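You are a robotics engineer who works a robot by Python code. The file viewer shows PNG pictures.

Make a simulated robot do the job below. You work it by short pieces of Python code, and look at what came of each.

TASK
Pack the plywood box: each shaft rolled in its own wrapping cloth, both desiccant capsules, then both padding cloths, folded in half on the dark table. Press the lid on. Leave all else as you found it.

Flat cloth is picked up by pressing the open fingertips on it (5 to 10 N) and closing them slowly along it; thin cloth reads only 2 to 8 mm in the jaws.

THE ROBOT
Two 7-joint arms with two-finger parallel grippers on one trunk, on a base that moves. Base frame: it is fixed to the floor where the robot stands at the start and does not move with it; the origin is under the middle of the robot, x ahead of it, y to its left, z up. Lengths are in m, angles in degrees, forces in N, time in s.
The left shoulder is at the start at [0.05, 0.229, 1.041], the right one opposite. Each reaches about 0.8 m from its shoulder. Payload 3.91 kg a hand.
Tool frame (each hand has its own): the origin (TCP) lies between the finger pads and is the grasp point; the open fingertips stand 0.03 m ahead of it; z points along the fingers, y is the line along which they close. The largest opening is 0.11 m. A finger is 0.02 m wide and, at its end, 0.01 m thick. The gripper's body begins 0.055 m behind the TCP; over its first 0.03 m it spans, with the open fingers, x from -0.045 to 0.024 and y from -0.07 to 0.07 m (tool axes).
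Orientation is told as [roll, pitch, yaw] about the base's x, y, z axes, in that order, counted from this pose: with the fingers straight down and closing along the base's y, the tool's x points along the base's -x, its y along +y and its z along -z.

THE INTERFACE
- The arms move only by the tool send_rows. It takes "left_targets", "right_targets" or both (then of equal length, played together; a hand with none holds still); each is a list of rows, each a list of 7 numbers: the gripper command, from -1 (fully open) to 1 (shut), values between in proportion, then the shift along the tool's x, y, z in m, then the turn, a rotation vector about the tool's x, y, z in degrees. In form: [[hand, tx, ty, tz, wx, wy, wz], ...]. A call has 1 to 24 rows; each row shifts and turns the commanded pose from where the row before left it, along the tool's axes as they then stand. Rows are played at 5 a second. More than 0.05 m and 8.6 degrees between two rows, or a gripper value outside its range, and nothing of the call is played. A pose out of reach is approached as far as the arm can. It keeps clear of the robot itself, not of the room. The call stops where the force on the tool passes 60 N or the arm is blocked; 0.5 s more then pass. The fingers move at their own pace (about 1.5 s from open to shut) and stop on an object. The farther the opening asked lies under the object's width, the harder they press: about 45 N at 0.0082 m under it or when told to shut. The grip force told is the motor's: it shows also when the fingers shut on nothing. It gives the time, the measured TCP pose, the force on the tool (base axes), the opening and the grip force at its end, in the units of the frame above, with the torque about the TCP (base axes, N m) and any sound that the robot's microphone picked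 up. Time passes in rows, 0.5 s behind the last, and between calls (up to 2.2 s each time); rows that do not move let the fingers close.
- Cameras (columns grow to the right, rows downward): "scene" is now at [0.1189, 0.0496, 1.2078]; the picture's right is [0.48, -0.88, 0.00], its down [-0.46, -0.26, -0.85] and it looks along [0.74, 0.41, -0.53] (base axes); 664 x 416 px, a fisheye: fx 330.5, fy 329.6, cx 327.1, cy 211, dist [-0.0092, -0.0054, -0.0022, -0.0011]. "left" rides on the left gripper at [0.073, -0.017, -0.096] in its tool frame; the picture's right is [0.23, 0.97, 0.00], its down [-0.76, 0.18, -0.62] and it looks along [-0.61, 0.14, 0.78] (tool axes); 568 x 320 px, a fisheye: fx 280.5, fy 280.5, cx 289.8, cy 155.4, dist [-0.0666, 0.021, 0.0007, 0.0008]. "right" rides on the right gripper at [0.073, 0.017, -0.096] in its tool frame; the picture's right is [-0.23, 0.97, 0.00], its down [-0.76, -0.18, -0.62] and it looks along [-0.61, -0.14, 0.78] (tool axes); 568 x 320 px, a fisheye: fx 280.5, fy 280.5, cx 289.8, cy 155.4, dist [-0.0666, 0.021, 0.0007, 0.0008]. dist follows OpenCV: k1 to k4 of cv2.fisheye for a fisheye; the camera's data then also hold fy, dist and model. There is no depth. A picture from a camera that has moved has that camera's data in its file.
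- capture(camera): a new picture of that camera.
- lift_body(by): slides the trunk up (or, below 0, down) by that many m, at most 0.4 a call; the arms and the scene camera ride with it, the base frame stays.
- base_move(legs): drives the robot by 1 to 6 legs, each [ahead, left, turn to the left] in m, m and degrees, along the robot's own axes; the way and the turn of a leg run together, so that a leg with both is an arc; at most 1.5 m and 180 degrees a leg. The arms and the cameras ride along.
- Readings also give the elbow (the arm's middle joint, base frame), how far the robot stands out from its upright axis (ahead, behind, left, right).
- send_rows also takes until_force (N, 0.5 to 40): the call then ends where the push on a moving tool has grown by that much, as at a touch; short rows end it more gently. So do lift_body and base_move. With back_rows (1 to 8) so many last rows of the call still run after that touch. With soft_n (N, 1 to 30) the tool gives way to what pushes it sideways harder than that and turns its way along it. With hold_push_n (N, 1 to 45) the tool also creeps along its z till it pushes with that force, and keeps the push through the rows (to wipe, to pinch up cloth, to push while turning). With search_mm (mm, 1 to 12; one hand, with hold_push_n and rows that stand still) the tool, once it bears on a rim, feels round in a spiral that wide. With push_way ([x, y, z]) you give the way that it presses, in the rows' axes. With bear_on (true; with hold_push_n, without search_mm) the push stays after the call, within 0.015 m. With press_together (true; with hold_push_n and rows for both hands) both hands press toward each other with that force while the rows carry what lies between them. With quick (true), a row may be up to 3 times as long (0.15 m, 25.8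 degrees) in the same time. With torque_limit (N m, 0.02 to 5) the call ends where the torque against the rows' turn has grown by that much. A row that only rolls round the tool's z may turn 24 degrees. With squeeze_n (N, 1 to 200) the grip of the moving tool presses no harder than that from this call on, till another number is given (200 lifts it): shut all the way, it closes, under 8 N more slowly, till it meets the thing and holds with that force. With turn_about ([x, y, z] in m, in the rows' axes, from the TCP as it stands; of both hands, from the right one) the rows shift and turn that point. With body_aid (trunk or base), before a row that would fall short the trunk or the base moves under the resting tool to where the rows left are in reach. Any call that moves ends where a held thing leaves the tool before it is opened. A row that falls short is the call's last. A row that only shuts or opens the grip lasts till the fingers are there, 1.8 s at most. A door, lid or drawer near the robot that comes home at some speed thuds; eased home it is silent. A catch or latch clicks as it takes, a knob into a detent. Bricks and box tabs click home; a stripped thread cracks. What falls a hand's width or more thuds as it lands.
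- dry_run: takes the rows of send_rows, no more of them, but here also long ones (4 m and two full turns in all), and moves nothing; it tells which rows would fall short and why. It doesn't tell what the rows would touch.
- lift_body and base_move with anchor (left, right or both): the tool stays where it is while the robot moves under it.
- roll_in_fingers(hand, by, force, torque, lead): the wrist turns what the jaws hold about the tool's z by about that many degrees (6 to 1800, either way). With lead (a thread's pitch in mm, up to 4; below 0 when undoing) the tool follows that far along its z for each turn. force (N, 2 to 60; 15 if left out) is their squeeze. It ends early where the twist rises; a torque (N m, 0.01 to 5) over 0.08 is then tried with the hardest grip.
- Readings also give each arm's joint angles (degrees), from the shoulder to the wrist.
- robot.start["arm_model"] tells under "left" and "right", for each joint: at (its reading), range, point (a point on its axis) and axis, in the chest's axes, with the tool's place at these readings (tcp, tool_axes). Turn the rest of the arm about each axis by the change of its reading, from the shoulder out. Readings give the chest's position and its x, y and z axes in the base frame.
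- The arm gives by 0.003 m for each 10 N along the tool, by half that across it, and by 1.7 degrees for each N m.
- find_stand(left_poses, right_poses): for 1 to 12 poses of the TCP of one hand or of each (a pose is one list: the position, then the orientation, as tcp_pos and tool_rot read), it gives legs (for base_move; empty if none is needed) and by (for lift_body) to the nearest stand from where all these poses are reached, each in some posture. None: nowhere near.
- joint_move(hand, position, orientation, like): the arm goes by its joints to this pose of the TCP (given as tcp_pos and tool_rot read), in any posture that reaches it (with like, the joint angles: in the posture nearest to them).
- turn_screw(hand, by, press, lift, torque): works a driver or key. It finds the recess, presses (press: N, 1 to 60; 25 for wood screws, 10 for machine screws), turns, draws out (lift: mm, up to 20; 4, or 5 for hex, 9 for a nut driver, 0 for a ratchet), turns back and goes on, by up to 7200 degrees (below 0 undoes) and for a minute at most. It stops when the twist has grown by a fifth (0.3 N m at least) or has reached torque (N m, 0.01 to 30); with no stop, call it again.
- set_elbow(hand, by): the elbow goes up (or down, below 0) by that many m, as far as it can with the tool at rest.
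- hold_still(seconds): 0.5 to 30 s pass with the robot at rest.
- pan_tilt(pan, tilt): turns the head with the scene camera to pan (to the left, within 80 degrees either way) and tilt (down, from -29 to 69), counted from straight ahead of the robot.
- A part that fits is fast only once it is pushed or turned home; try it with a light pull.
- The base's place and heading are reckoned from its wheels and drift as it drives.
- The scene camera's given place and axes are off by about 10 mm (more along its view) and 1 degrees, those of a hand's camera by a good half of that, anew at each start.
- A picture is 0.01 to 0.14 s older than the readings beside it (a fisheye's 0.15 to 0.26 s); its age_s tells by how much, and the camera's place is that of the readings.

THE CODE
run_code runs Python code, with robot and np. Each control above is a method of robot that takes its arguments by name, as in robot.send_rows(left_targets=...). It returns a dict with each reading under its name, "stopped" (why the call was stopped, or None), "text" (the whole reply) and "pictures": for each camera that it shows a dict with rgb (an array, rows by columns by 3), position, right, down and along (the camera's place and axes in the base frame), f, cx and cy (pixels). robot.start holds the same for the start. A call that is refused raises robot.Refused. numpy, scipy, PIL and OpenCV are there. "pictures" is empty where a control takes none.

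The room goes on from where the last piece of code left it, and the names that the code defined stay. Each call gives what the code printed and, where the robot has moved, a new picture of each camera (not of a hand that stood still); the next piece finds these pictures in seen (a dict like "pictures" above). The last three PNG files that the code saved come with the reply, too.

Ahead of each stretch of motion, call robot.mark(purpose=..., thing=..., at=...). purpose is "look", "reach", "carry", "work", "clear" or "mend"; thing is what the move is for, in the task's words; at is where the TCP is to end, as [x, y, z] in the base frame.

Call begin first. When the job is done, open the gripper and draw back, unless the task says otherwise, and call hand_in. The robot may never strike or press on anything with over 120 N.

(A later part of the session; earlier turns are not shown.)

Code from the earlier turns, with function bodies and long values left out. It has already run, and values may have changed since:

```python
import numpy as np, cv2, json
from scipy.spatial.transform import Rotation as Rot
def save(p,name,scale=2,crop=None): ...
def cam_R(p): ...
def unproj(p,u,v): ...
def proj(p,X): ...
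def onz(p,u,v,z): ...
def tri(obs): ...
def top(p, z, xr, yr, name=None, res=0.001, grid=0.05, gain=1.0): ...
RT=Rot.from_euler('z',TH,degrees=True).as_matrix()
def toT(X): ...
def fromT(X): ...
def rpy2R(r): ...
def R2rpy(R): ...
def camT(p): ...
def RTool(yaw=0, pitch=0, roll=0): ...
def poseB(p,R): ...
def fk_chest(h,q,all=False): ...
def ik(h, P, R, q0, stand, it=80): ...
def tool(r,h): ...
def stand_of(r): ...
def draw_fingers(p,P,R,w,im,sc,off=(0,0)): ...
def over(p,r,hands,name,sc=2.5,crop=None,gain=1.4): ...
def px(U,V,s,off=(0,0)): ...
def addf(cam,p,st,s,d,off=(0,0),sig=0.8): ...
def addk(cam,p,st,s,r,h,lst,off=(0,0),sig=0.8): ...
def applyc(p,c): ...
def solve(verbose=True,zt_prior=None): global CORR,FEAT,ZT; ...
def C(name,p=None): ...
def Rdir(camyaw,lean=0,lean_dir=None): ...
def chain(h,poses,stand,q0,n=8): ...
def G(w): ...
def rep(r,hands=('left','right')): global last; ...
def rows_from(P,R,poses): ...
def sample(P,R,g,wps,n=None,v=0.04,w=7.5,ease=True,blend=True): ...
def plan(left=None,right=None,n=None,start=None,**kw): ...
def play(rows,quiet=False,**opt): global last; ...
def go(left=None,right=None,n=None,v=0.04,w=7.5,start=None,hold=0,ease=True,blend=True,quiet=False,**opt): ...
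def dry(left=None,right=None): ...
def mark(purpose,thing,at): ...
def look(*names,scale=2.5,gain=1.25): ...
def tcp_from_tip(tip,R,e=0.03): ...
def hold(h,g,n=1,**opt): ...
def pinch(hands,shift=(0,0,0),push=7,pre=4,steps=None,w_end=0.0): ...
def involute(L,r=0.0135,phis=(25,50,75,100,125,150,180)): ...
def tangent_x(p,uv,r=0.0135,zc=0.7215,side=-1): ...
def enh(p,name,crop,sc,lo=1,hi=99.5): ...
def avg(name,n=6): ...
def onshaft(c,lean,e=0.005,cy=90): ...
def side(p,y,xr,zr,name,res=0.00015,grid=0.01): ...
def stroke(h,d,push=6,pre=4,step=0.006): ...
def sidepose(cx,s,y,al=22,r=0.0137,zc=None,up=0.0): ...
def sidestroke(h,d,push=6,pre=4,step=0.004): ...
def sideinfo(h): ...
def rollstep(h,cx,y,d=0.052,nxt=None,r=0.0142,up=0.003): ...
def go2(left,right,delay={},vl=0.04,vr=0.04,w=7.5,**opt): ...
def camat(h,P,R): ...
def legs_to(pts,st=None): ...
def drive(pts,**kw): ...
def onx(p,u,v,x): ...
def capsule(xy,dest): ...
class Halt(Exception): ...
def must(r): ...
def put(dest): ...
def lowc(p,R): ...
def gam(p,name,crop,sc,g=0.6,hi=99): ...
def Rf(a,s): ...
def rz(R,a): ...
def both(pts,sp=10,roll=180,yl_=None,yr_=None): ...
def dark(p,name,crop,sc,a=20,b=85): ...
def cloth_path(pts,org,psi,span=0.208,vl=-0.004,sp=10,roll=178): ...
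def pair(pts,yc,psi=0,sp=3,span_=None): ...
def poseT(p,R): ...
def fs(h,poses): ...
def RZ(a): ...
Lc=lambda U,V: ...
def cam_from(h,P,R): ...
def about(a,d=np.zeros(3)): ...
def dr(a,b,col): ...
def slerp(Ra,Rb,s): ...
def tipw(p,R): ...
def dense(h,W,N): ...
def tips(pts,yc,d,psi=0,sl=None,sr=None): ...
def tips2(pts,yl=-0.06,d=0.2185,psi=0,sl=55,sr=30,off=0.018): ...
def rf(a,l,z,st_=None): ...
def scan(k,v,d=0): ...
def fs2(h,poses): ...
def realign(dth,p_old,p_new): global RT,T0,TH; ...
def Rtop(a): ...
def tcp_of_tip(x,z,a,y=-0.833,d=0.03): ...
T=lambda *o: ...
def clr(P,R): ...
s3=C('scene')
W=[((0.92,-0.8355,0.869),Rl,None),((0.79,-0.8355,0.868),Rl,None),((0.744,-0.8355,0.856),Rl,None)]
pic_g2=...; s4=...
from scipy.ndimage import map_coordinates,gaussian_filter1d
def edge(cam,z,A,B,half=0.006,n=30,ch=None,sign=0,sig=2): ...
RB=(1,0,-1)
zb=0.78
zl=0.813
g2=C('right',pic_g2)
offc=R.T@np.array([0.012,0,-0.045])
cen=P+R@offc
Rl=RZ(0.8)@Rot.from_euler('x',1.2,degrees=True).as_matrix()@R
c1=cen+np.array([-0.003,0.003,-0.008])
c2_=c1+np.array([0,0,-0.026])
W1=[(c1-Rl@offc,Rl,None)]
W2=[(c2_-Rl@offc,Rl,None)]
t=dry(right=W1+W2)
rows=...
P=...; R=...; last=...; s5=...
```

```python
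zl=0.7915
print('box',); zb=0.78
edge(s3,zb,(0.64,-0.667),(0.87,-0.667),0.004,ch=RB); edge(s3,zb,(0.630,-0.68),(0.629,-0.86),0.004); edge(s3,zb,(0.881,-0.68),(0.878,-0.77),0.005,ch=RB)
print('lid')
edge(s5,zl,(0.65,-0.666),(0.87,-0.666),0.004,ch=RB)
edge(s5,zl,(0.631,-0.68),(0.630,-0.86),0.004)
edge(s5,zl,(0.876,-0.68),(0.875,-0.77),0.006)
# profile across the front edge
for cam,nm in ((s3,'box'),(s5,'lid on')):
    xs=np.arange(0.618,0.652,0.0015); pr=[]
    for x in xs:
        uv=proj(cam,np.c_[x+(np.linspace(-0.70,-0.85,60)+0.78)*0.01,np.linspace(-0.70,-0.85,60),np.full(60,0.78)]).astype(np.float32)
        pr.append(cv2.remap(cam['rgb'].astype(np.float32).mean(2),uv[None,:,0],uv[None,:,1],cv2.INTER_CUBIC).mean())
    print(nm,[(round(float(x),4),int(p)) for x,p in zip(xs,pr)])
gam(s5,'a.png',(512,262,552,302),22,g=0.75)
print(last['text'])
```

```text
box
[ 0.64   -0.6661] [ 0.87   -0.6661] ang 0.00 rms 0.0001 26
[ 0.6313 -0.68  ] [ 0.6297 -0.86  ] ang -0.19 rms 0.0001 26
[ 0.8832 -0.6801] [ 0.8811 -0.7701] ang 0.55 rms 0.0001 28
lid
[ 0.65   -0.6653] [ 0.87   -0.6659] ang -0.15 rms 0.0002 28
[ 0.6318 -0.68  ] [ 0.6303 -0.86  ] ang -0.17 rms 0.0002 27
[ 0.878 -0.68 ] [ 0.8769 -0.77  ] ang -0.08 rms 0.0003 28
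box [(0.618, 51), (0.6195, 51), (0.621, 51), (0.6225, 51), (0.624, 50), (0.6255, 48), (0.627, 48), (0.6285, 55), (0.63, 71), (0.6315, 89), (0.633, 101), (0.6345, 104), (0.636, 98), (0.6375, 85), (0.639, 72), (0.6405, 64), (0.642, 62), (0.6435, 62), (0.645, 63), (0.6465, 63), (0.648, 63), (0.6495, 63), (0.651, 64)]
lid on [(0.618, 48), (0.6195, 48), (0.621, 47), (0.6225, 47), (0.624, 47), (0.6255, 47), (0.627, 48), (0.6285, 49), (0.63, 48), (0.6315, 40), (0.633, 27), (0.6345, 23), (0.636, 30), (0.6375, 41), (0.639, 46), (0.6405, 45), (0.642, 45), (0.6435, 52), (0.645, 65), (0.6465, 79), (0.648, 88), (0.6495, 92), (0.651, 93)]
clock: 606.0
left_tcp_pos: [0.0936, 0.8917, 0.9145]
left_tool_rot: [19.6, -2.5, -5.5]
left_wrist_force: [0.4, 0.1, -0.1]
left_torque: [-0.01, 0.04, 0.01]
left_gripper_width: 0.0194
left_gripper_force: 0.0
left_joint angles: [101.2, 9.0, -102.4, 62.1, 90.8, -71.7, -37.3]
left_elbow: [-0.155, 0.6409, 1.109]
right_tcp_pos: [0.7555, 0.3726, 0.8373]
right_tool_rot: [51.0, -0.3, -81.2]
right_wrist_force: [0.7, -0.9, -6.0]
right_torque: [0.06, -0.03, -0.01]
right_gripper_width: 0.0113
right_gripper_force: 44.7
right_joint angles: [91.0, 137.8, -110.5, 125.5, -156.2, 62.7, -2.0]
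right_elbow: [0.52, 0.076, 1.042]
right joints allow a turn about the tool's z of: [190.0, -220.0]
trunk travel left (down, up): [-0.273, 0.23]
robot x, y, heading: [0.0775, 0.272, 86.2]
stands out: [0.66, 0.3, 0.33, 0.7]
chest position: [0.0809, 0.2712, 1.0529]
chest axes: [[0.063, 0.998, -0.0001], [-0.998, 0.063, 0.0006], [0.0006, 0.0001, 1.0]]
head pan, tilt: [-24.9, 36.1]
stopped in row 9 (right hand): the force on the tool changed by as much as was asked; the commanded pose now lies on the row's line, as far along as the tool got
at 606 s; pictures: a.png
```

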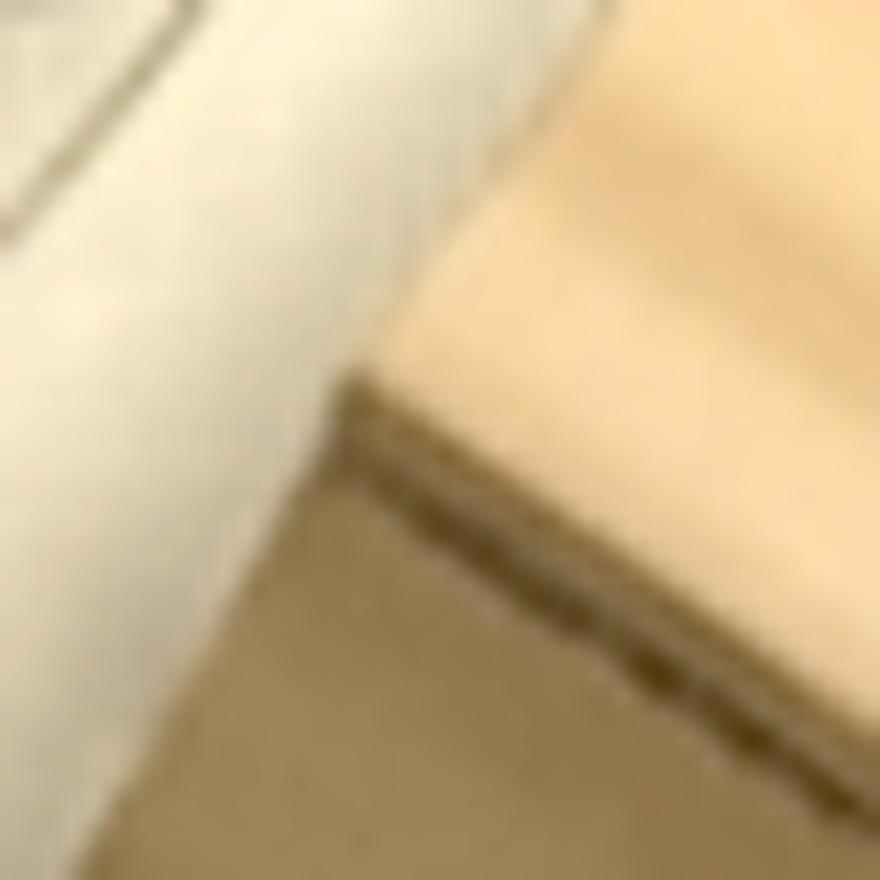

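```python
P,R=tool(last,'right'); down=R.T@np.array([0,0,-1.])
mark('work','lid (press it home)',P+[0,0,-0.005])
last=play({'right':[[1.0,0,0,0,0,0,0]]*7},hold_push_n=35,push_way=[float(x) for x in down])
P,R=tool(last,'right'); print(P+R@offc,RT.T@np.array(last['right_torque']))
print([l for l in last['text'].split('\n') if ':' not in l or 'sound' in l.lower() or 'click' in l.lower()], last.keys())
avg('scene',12); pic_s6=dict(seen['scene']); s6=C('scene'); avg('right',4)
gam(s6,'a.png',(500,190,664,390),6,g=0.75)
look('right')
```

```text
right P [ 0.7421 -0.8341  0.8341] z [ 0.8  -0.01 -0.6 ] x [ 0.01  1.   -0.  ] F [ 3.9 -5.8 29. ] w 0.0115 gf 45.2 q [92, 138, -113, 125, -161, 62, 1] el [ 0.46 -1.09  1.04]
  > right joints allow a turn about the tool's z of: [190.0, -210.0]
  > heard: snap
[ 0.7558 -0.8329  0.7896] [ 0.0249 -0.4092 -0.03  ]
[] dict_keys(['stopped', 'text', 'clock', 'left_tcp_pos', 'left_tool_rot', 'left_wrist_force', 'left_mean force', 'left_torque', 'left_gripper_width', 'left_gripper_force', 'left_joint angles', 'left_elbow', 'right_tcp_pos', 'right_tool_rot', 'right_wrist_force', 'right_mean force', 'right_torque', 'right_gripper_width', 'right_gripper_force', 'right_joint angles', 'right_elbow', "right joints allow a turn about the tool's z of", 'trunk travel left (down, up)', 'robot x, y, heading', 'stands out', 'chest position', 'chest axes', 'head pan, tilt', 'heard', 'pictures'])
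at 608 s; pictures: scene, right, a.png, right.png
```

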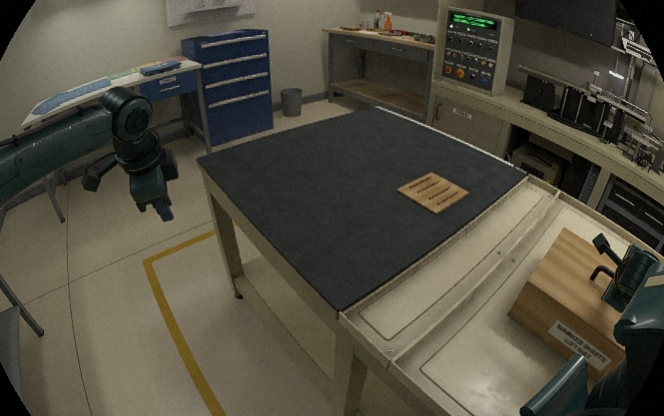

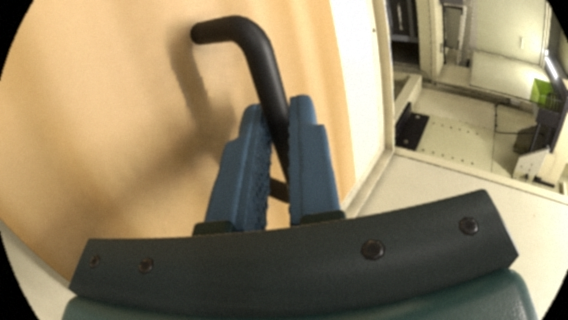

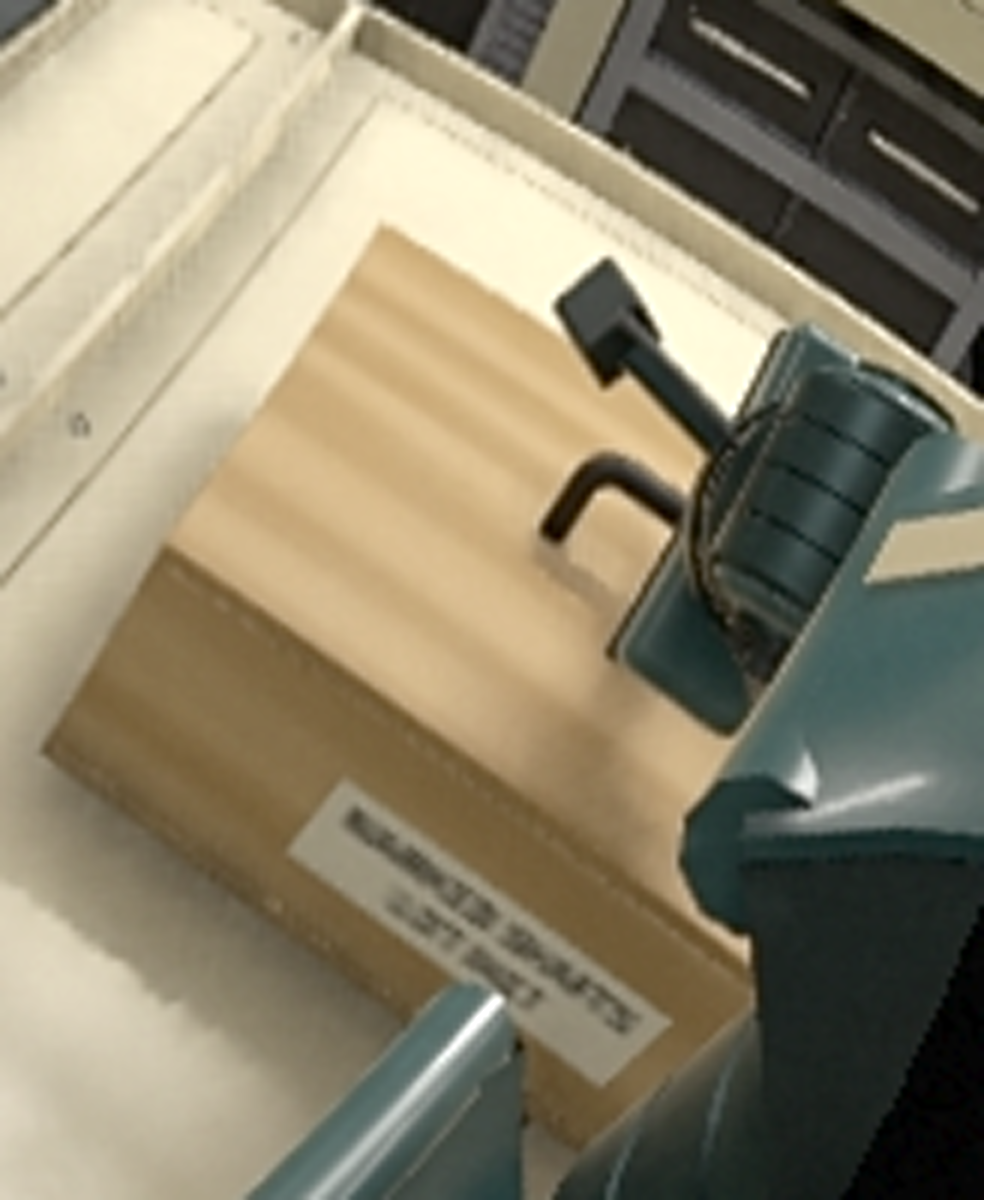

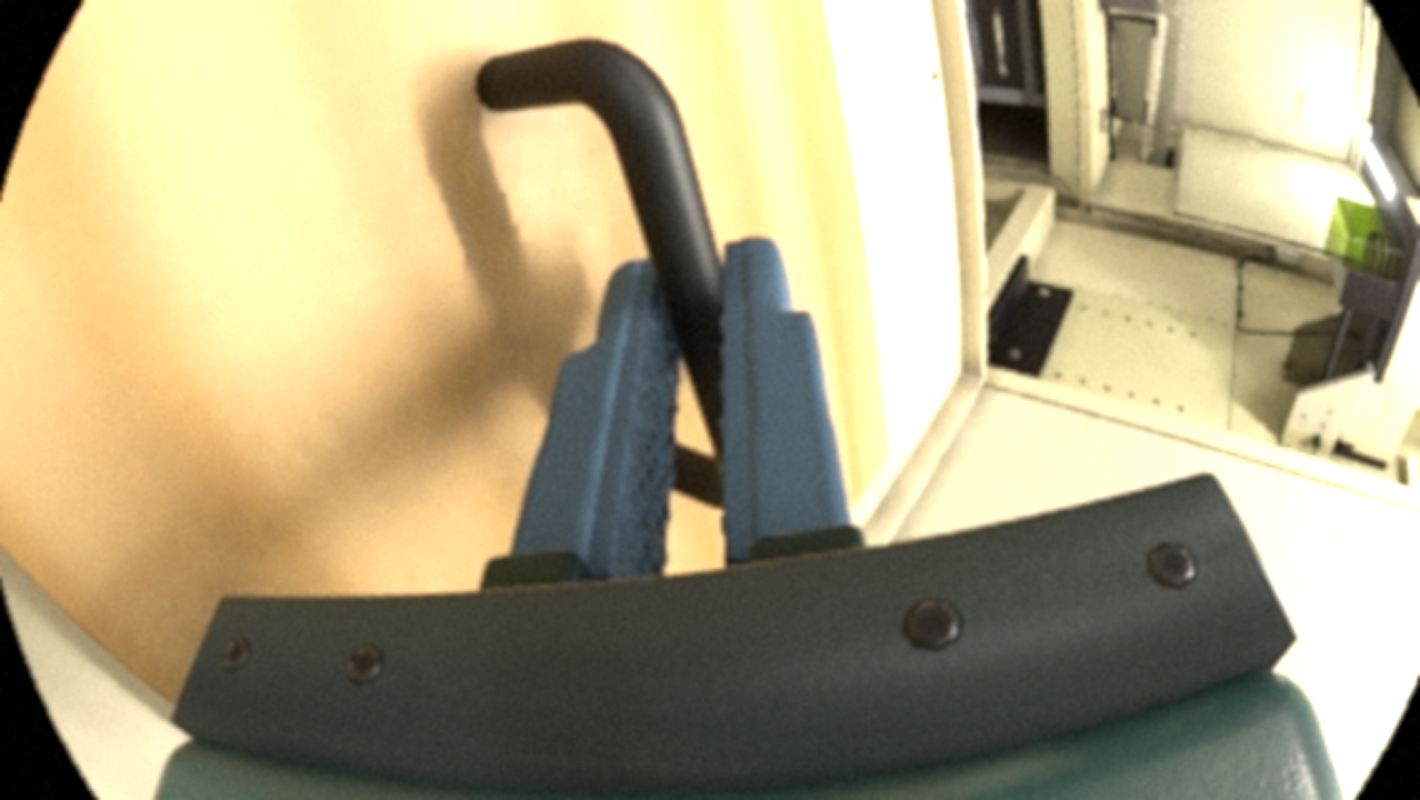

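```python
P,R=tool(last,'right'); up=R.T@np.array([0,0,1.])
mark('work','lid (light pull to check that it holds)',P+[0,0,0.002])
row=lambda d:[1.0]+[float(x) for x in up*d]+[0,0,0]
last=play({'right':[row(0.002)]*4})
Fz=last['right_wrist_force'][2]; print(Fz,last.get('heard'))
if Fz>-9:
    last=play({'right':[row(0.001)]*9},until_force=float(min(20,Fz+11)))
    print(last['right_wrist_force'],last.get('heard'))
P,R=tool(last,'right'); print(P)
avg('scene',12); pic_s7=dict(seen['scene']); s7=C('scene')
gam(s7,'a.png',(500,190,664,390),6,g=0.75)
```

```text
right P [ 0.7424 -0.8341  0.8343] z [ 0.79 -0.   -0.61] x [ 0.  1. -0.] F [ 3.7 -3.1 11.3] w 0.0115 gf 44.4 q [91, 138, -112, 125, -159, 62, 0] el [ 0.46 -1.09  1.04]
  > right joints allow a turn about the tool's z of: [190.0, -210.0]
11.3 None
right P [ 0.7429 -0.8343  0.8346] z [ 0.78 -0.   -0.63] x [ 0.  1. -0.] F [ 2.7  0.4 -6.1] w 0.0115 gf 45.0 q [90, 138, -111, 125, -157, 62, -1] el [ 0.46 -1.09  1.04]
  > right joints allow a turn about the tool's z of: [190.0, -210.0]
[2.6, 0.8, -6.1] None
[ 0.7429 -0.8343  0.8346]
at 611 s; pictures: scene, a.png
```

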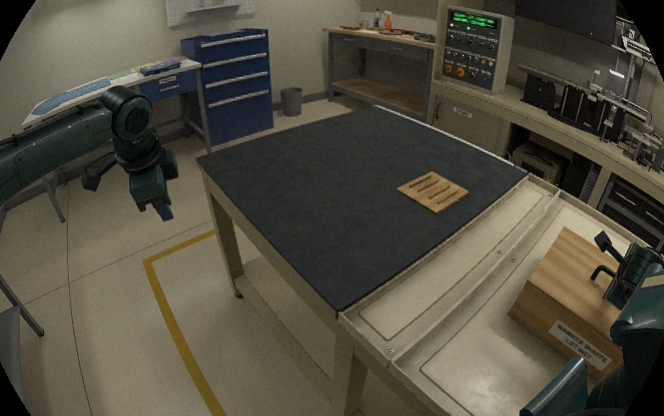

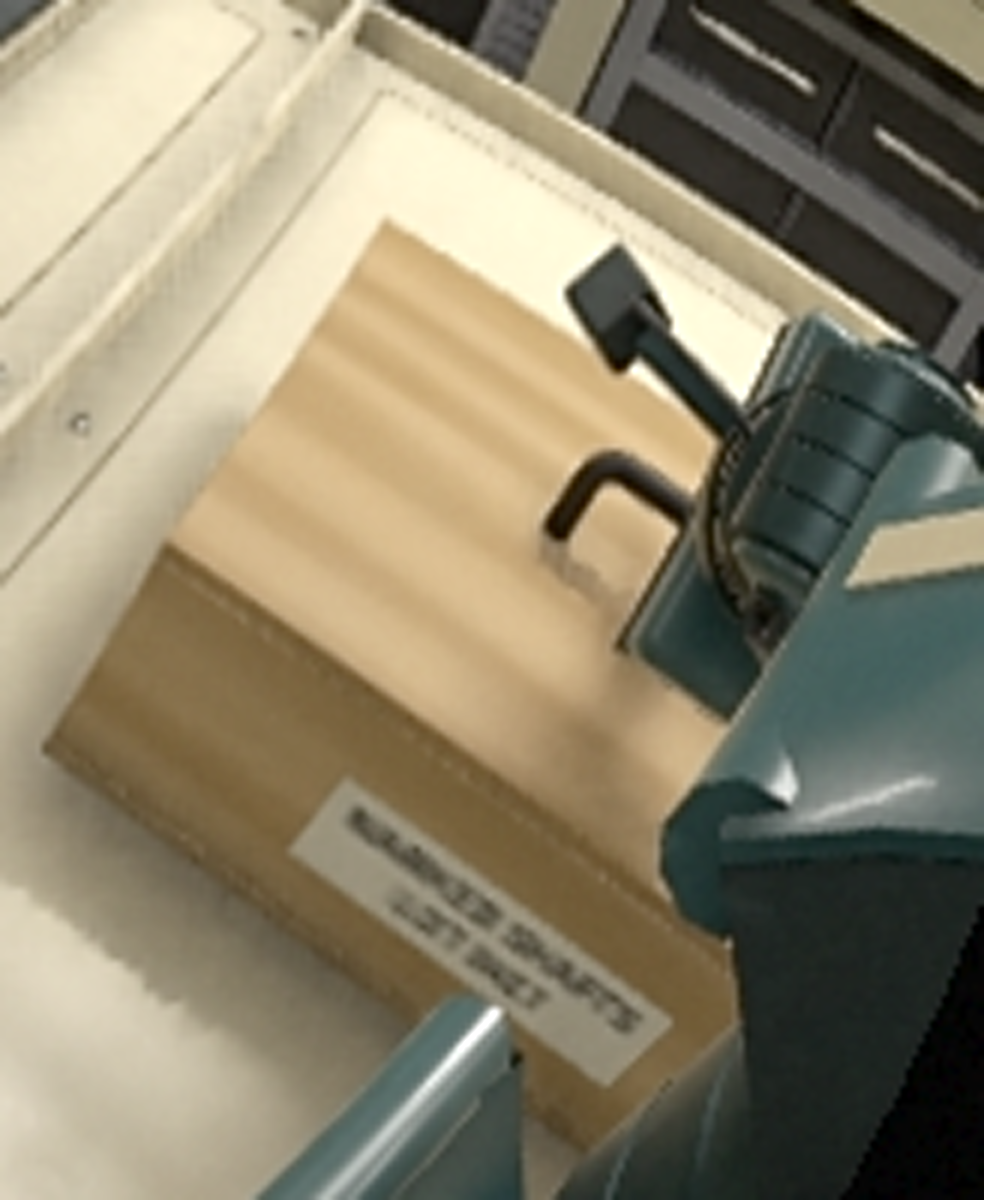

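```python
last=play({'right':[row(0.00125)]*2})
print(last['right_wrist_force'],last.get('heard'))
P,R=tool(last,'right'); print(P)
avg('scene',12); pic_s8=dict(seen['scene']); s8=C('scene')
gam(s8,'a.png',(500,190,664,390),6,g=0.75)
```

```text
right P [ 0.743  -0.8343  0.8347] z [ 0.77 -0.   -0.63] x [ 0.  1. -0.] F [  2.3   0.7 -12.6] w 0.0115 gf 45.2 q [90, 138, -111, 125, -156, 62, -2] el [ 0.46 -1.09  1.05]
  > right joints allow a turn about the tool's z of: [190.0, -220.0]
[2.2, 1.1, -12.6] None
[ 0.743  -0.8343  0.8347]
at 611 s; pictures: scene, a.png
```

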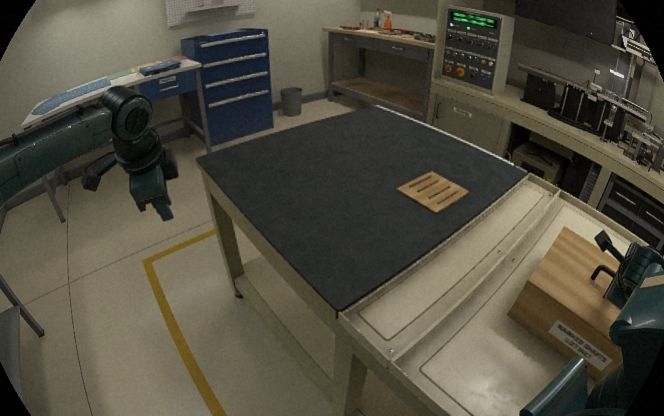

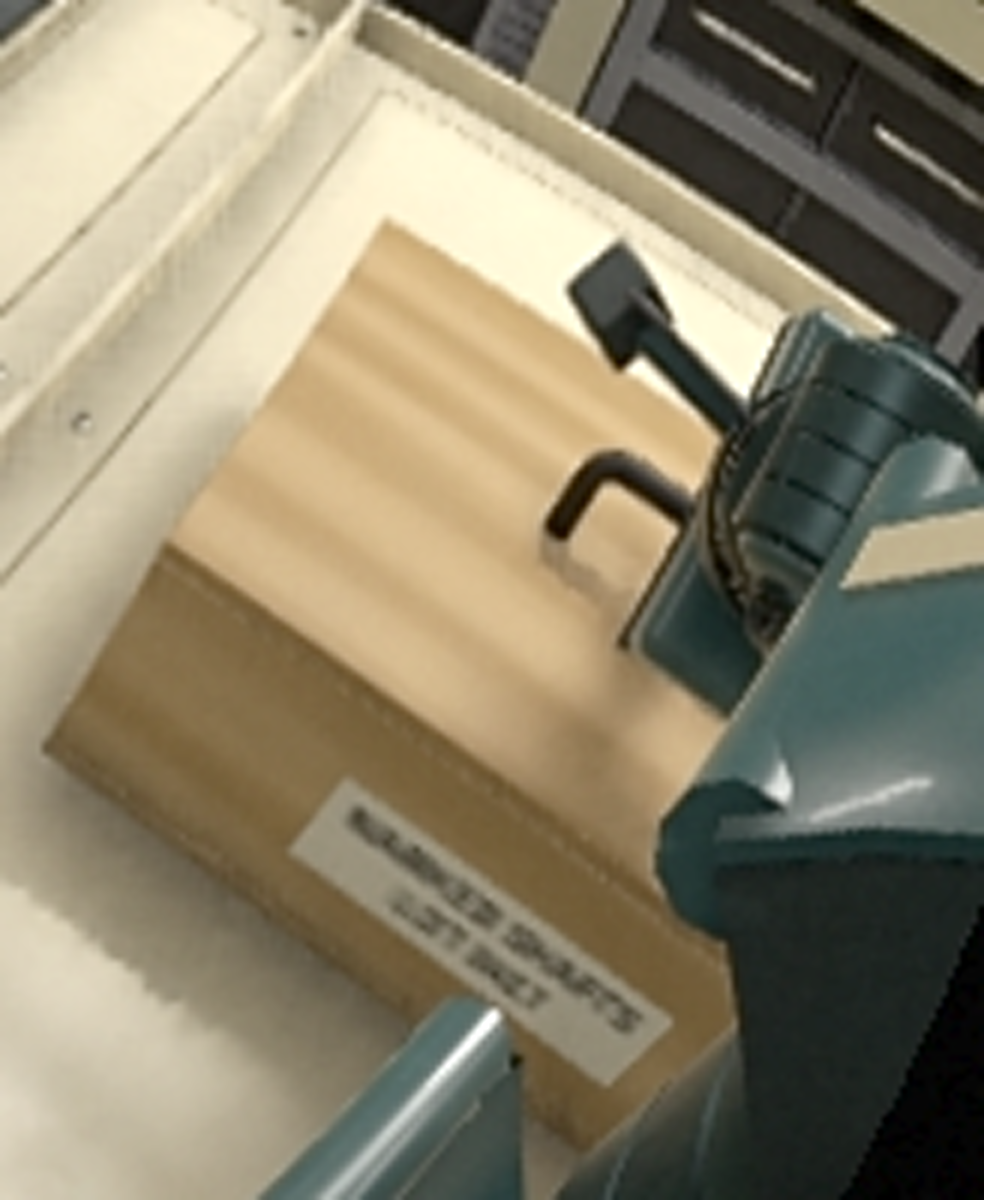

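```python
P,R=tool(last,'right')
W=[(P-0.035*R[:,2]+[0,0,0.004],R,G(0.028)),((0.70,-0.80,0.915),Rf(38,0),G(0.07)),((0.58,-0.52,0.95),Rdir(110,20,35),-1.0)]
t=dry(right=W)
chain('right',[(P,R)]+[w[:2] for w in W],stand_of(last),last['right_joint angles'])
if 'every row' in t:
    mark('clear','lid handle',W[-1][0])
    last=play({'right':[row(-0.005),[G(0.028),0,0,0,0,0,0]]})
    if last['right_gripper_width']>0.024:
        last=go(right=W,v=0.04,w=8)
    avg('scene',10); gam(C('scene'),'a.png',(480,170,664,400),5,g=0.75)
    look('right','scene')
```

```text
DRY: every row is in reach
[ 0.716 -0.834  0.861] [  68.  137. -100.  132. -155.   59.   15.] err 0.000/0.000 elbow [ 0.47 -1.07  1.13]
[ 0.7   -0.8    0.915] [  66.  137.  -79.  131. -120.   66.   -5.] err 0.000/0.000 elbow [ 0.47 -1.07  1.14]
[ 0.58 -0.52  0.95] [  60.   79.  -42.  114. -107.  103.   -5.] err 0.000/0.000 elbow [ 0.6  -0.83  1.03]
right P [ 0.7415 -0.8339  0.8327] z [ 0.78 -0.01 -0.63] x [ 0.    1.   -0.01] F [ 0.1 -0.3 -0.2] w 0.0283 gf 0.0 q [90, 137, -112, 125, -157, 62, -1] el [ 0.46 -1.09  1.04]
  > right joints allow a turn about the tool's z of: [190.0, -210.0]
right P [ 0.5804 -0.5194  0.9509] z [ 0.28  0.19 -0.94] x [-0.35  0.93  0.09] F [-0.2 -0.5 -0.3] w 0.1082 gf 0.0 q [84, 82, -69, 114, -104, 98, -4] el [ 0.6  -0.84  1.06]
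  > right joints allow a turn about the tool's z of: [170.0, -160.0]
at 615 s; pictures: scene, right, a.png, right.png, scene.png
```

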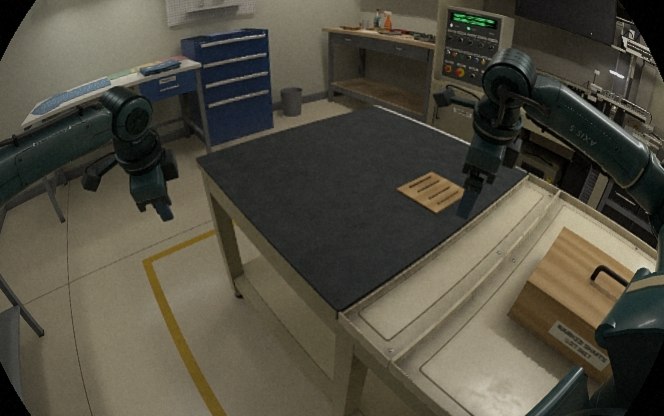

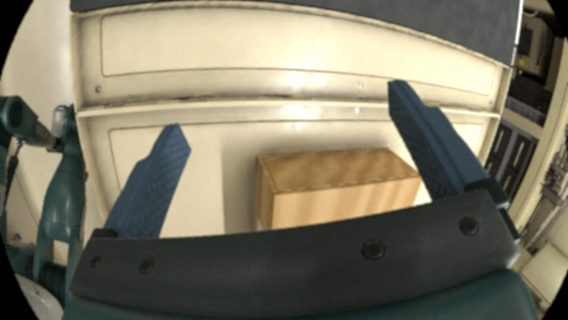

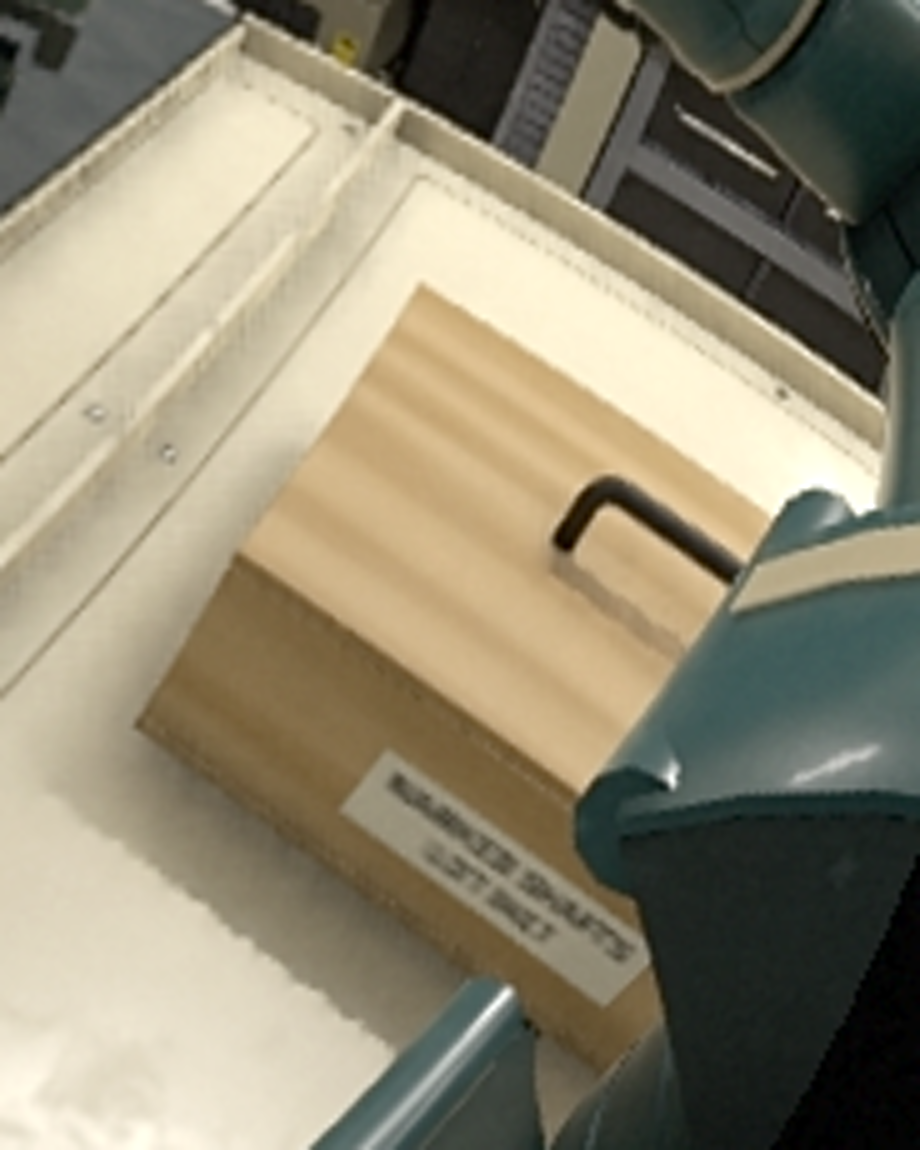

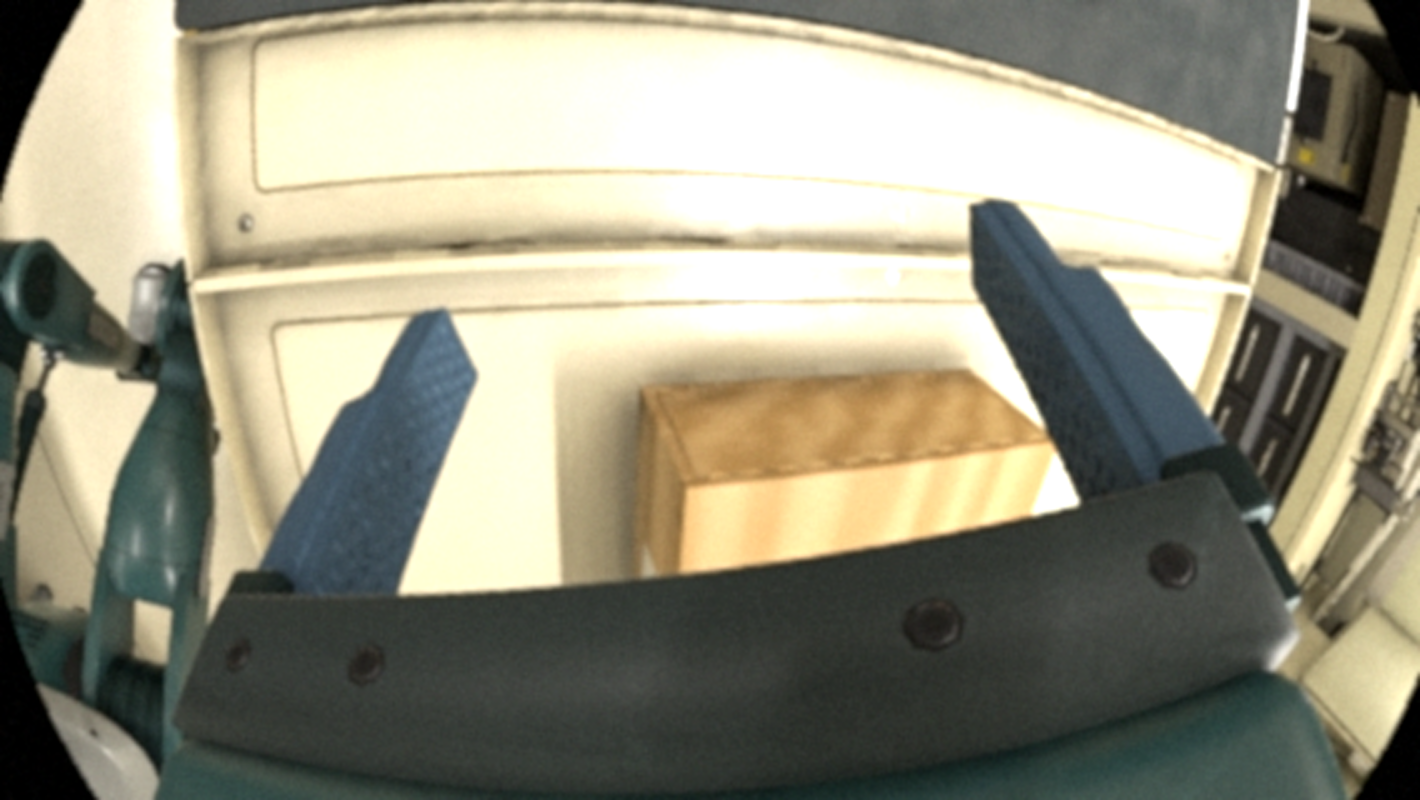

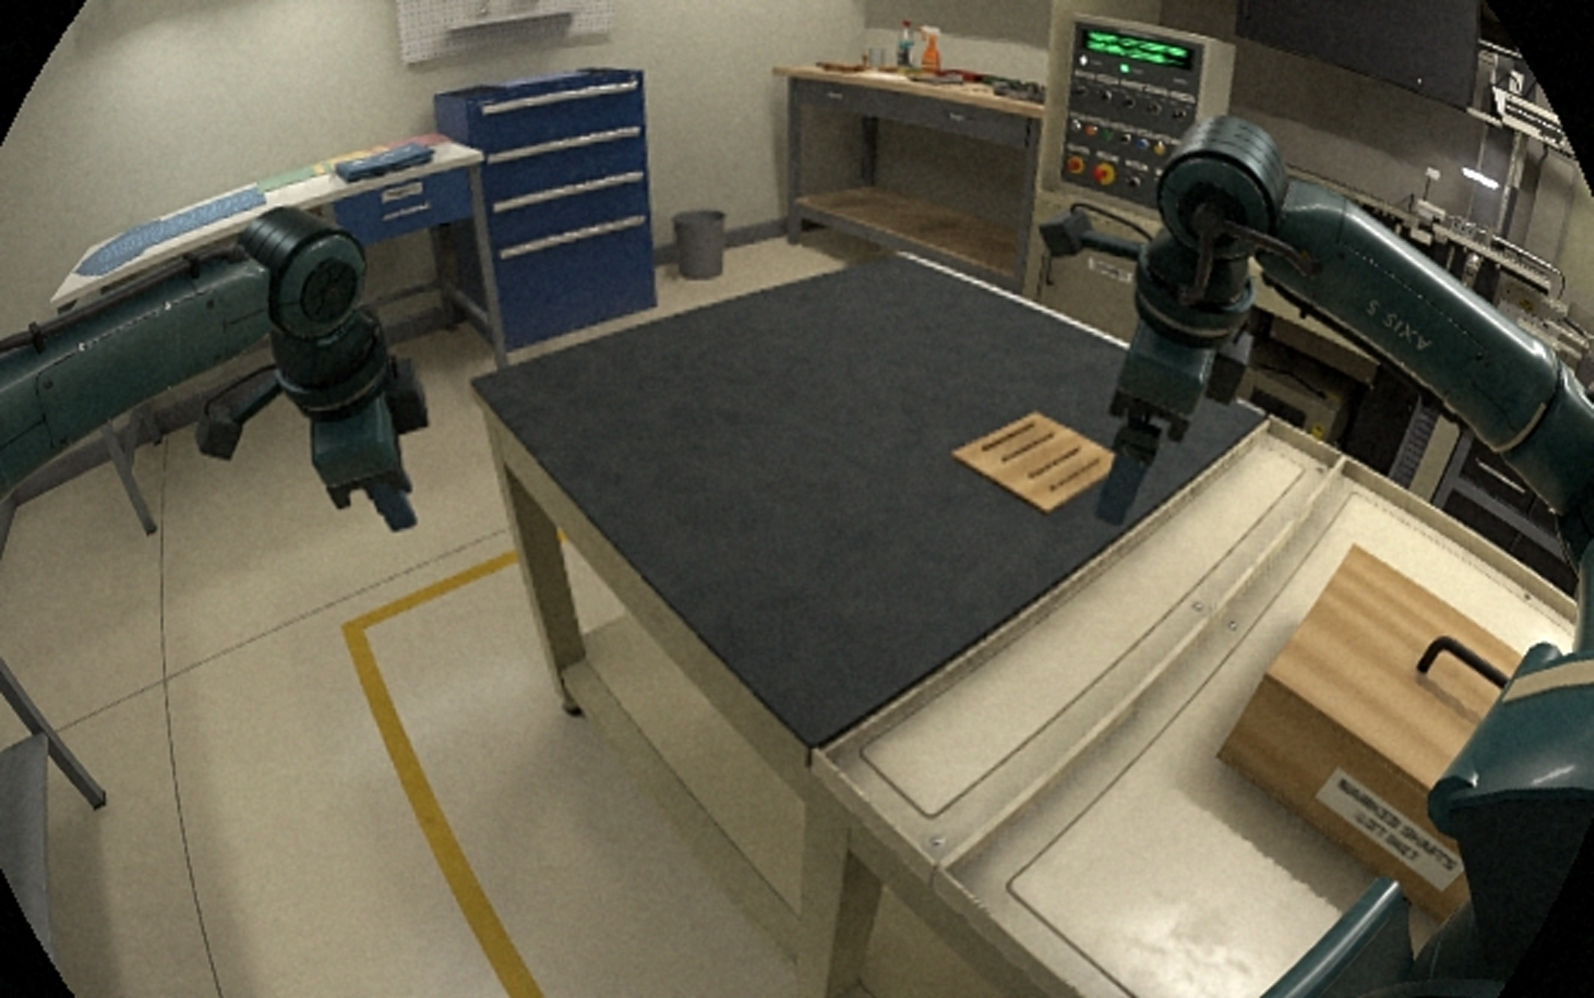

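```python
mark('clear','left hand open',tool(last,'left')[0])
last=hold('left',-1.0,1)
print(last['left_gripper_width'],last['right_gripper_width'])
```

```text
left P [ 0.1712 -0.2156  0.9148] z [ 0.12  0.32 -0.94] x [-0.97  0.25 -0.04] F [0.3 0.1 0. ] w 0.1099 gf 0.0 q [101, 9, -102, 62, 91, -72, -37] el [-0.11 -0.42  1.11]
  > left joints allow a turn about the tool's z of: [130.0, -210.0]
0.1099 0.1082
at 616 s; pictures: scene, left
```

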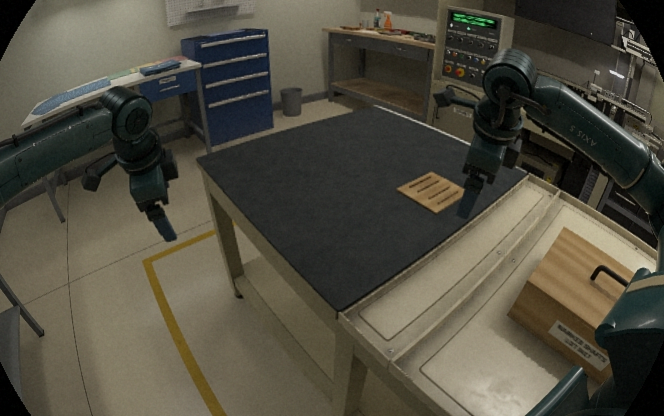

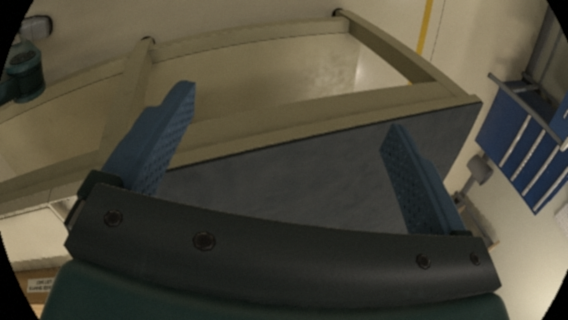

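Request:
hand_in()

```text
Handed in.
```

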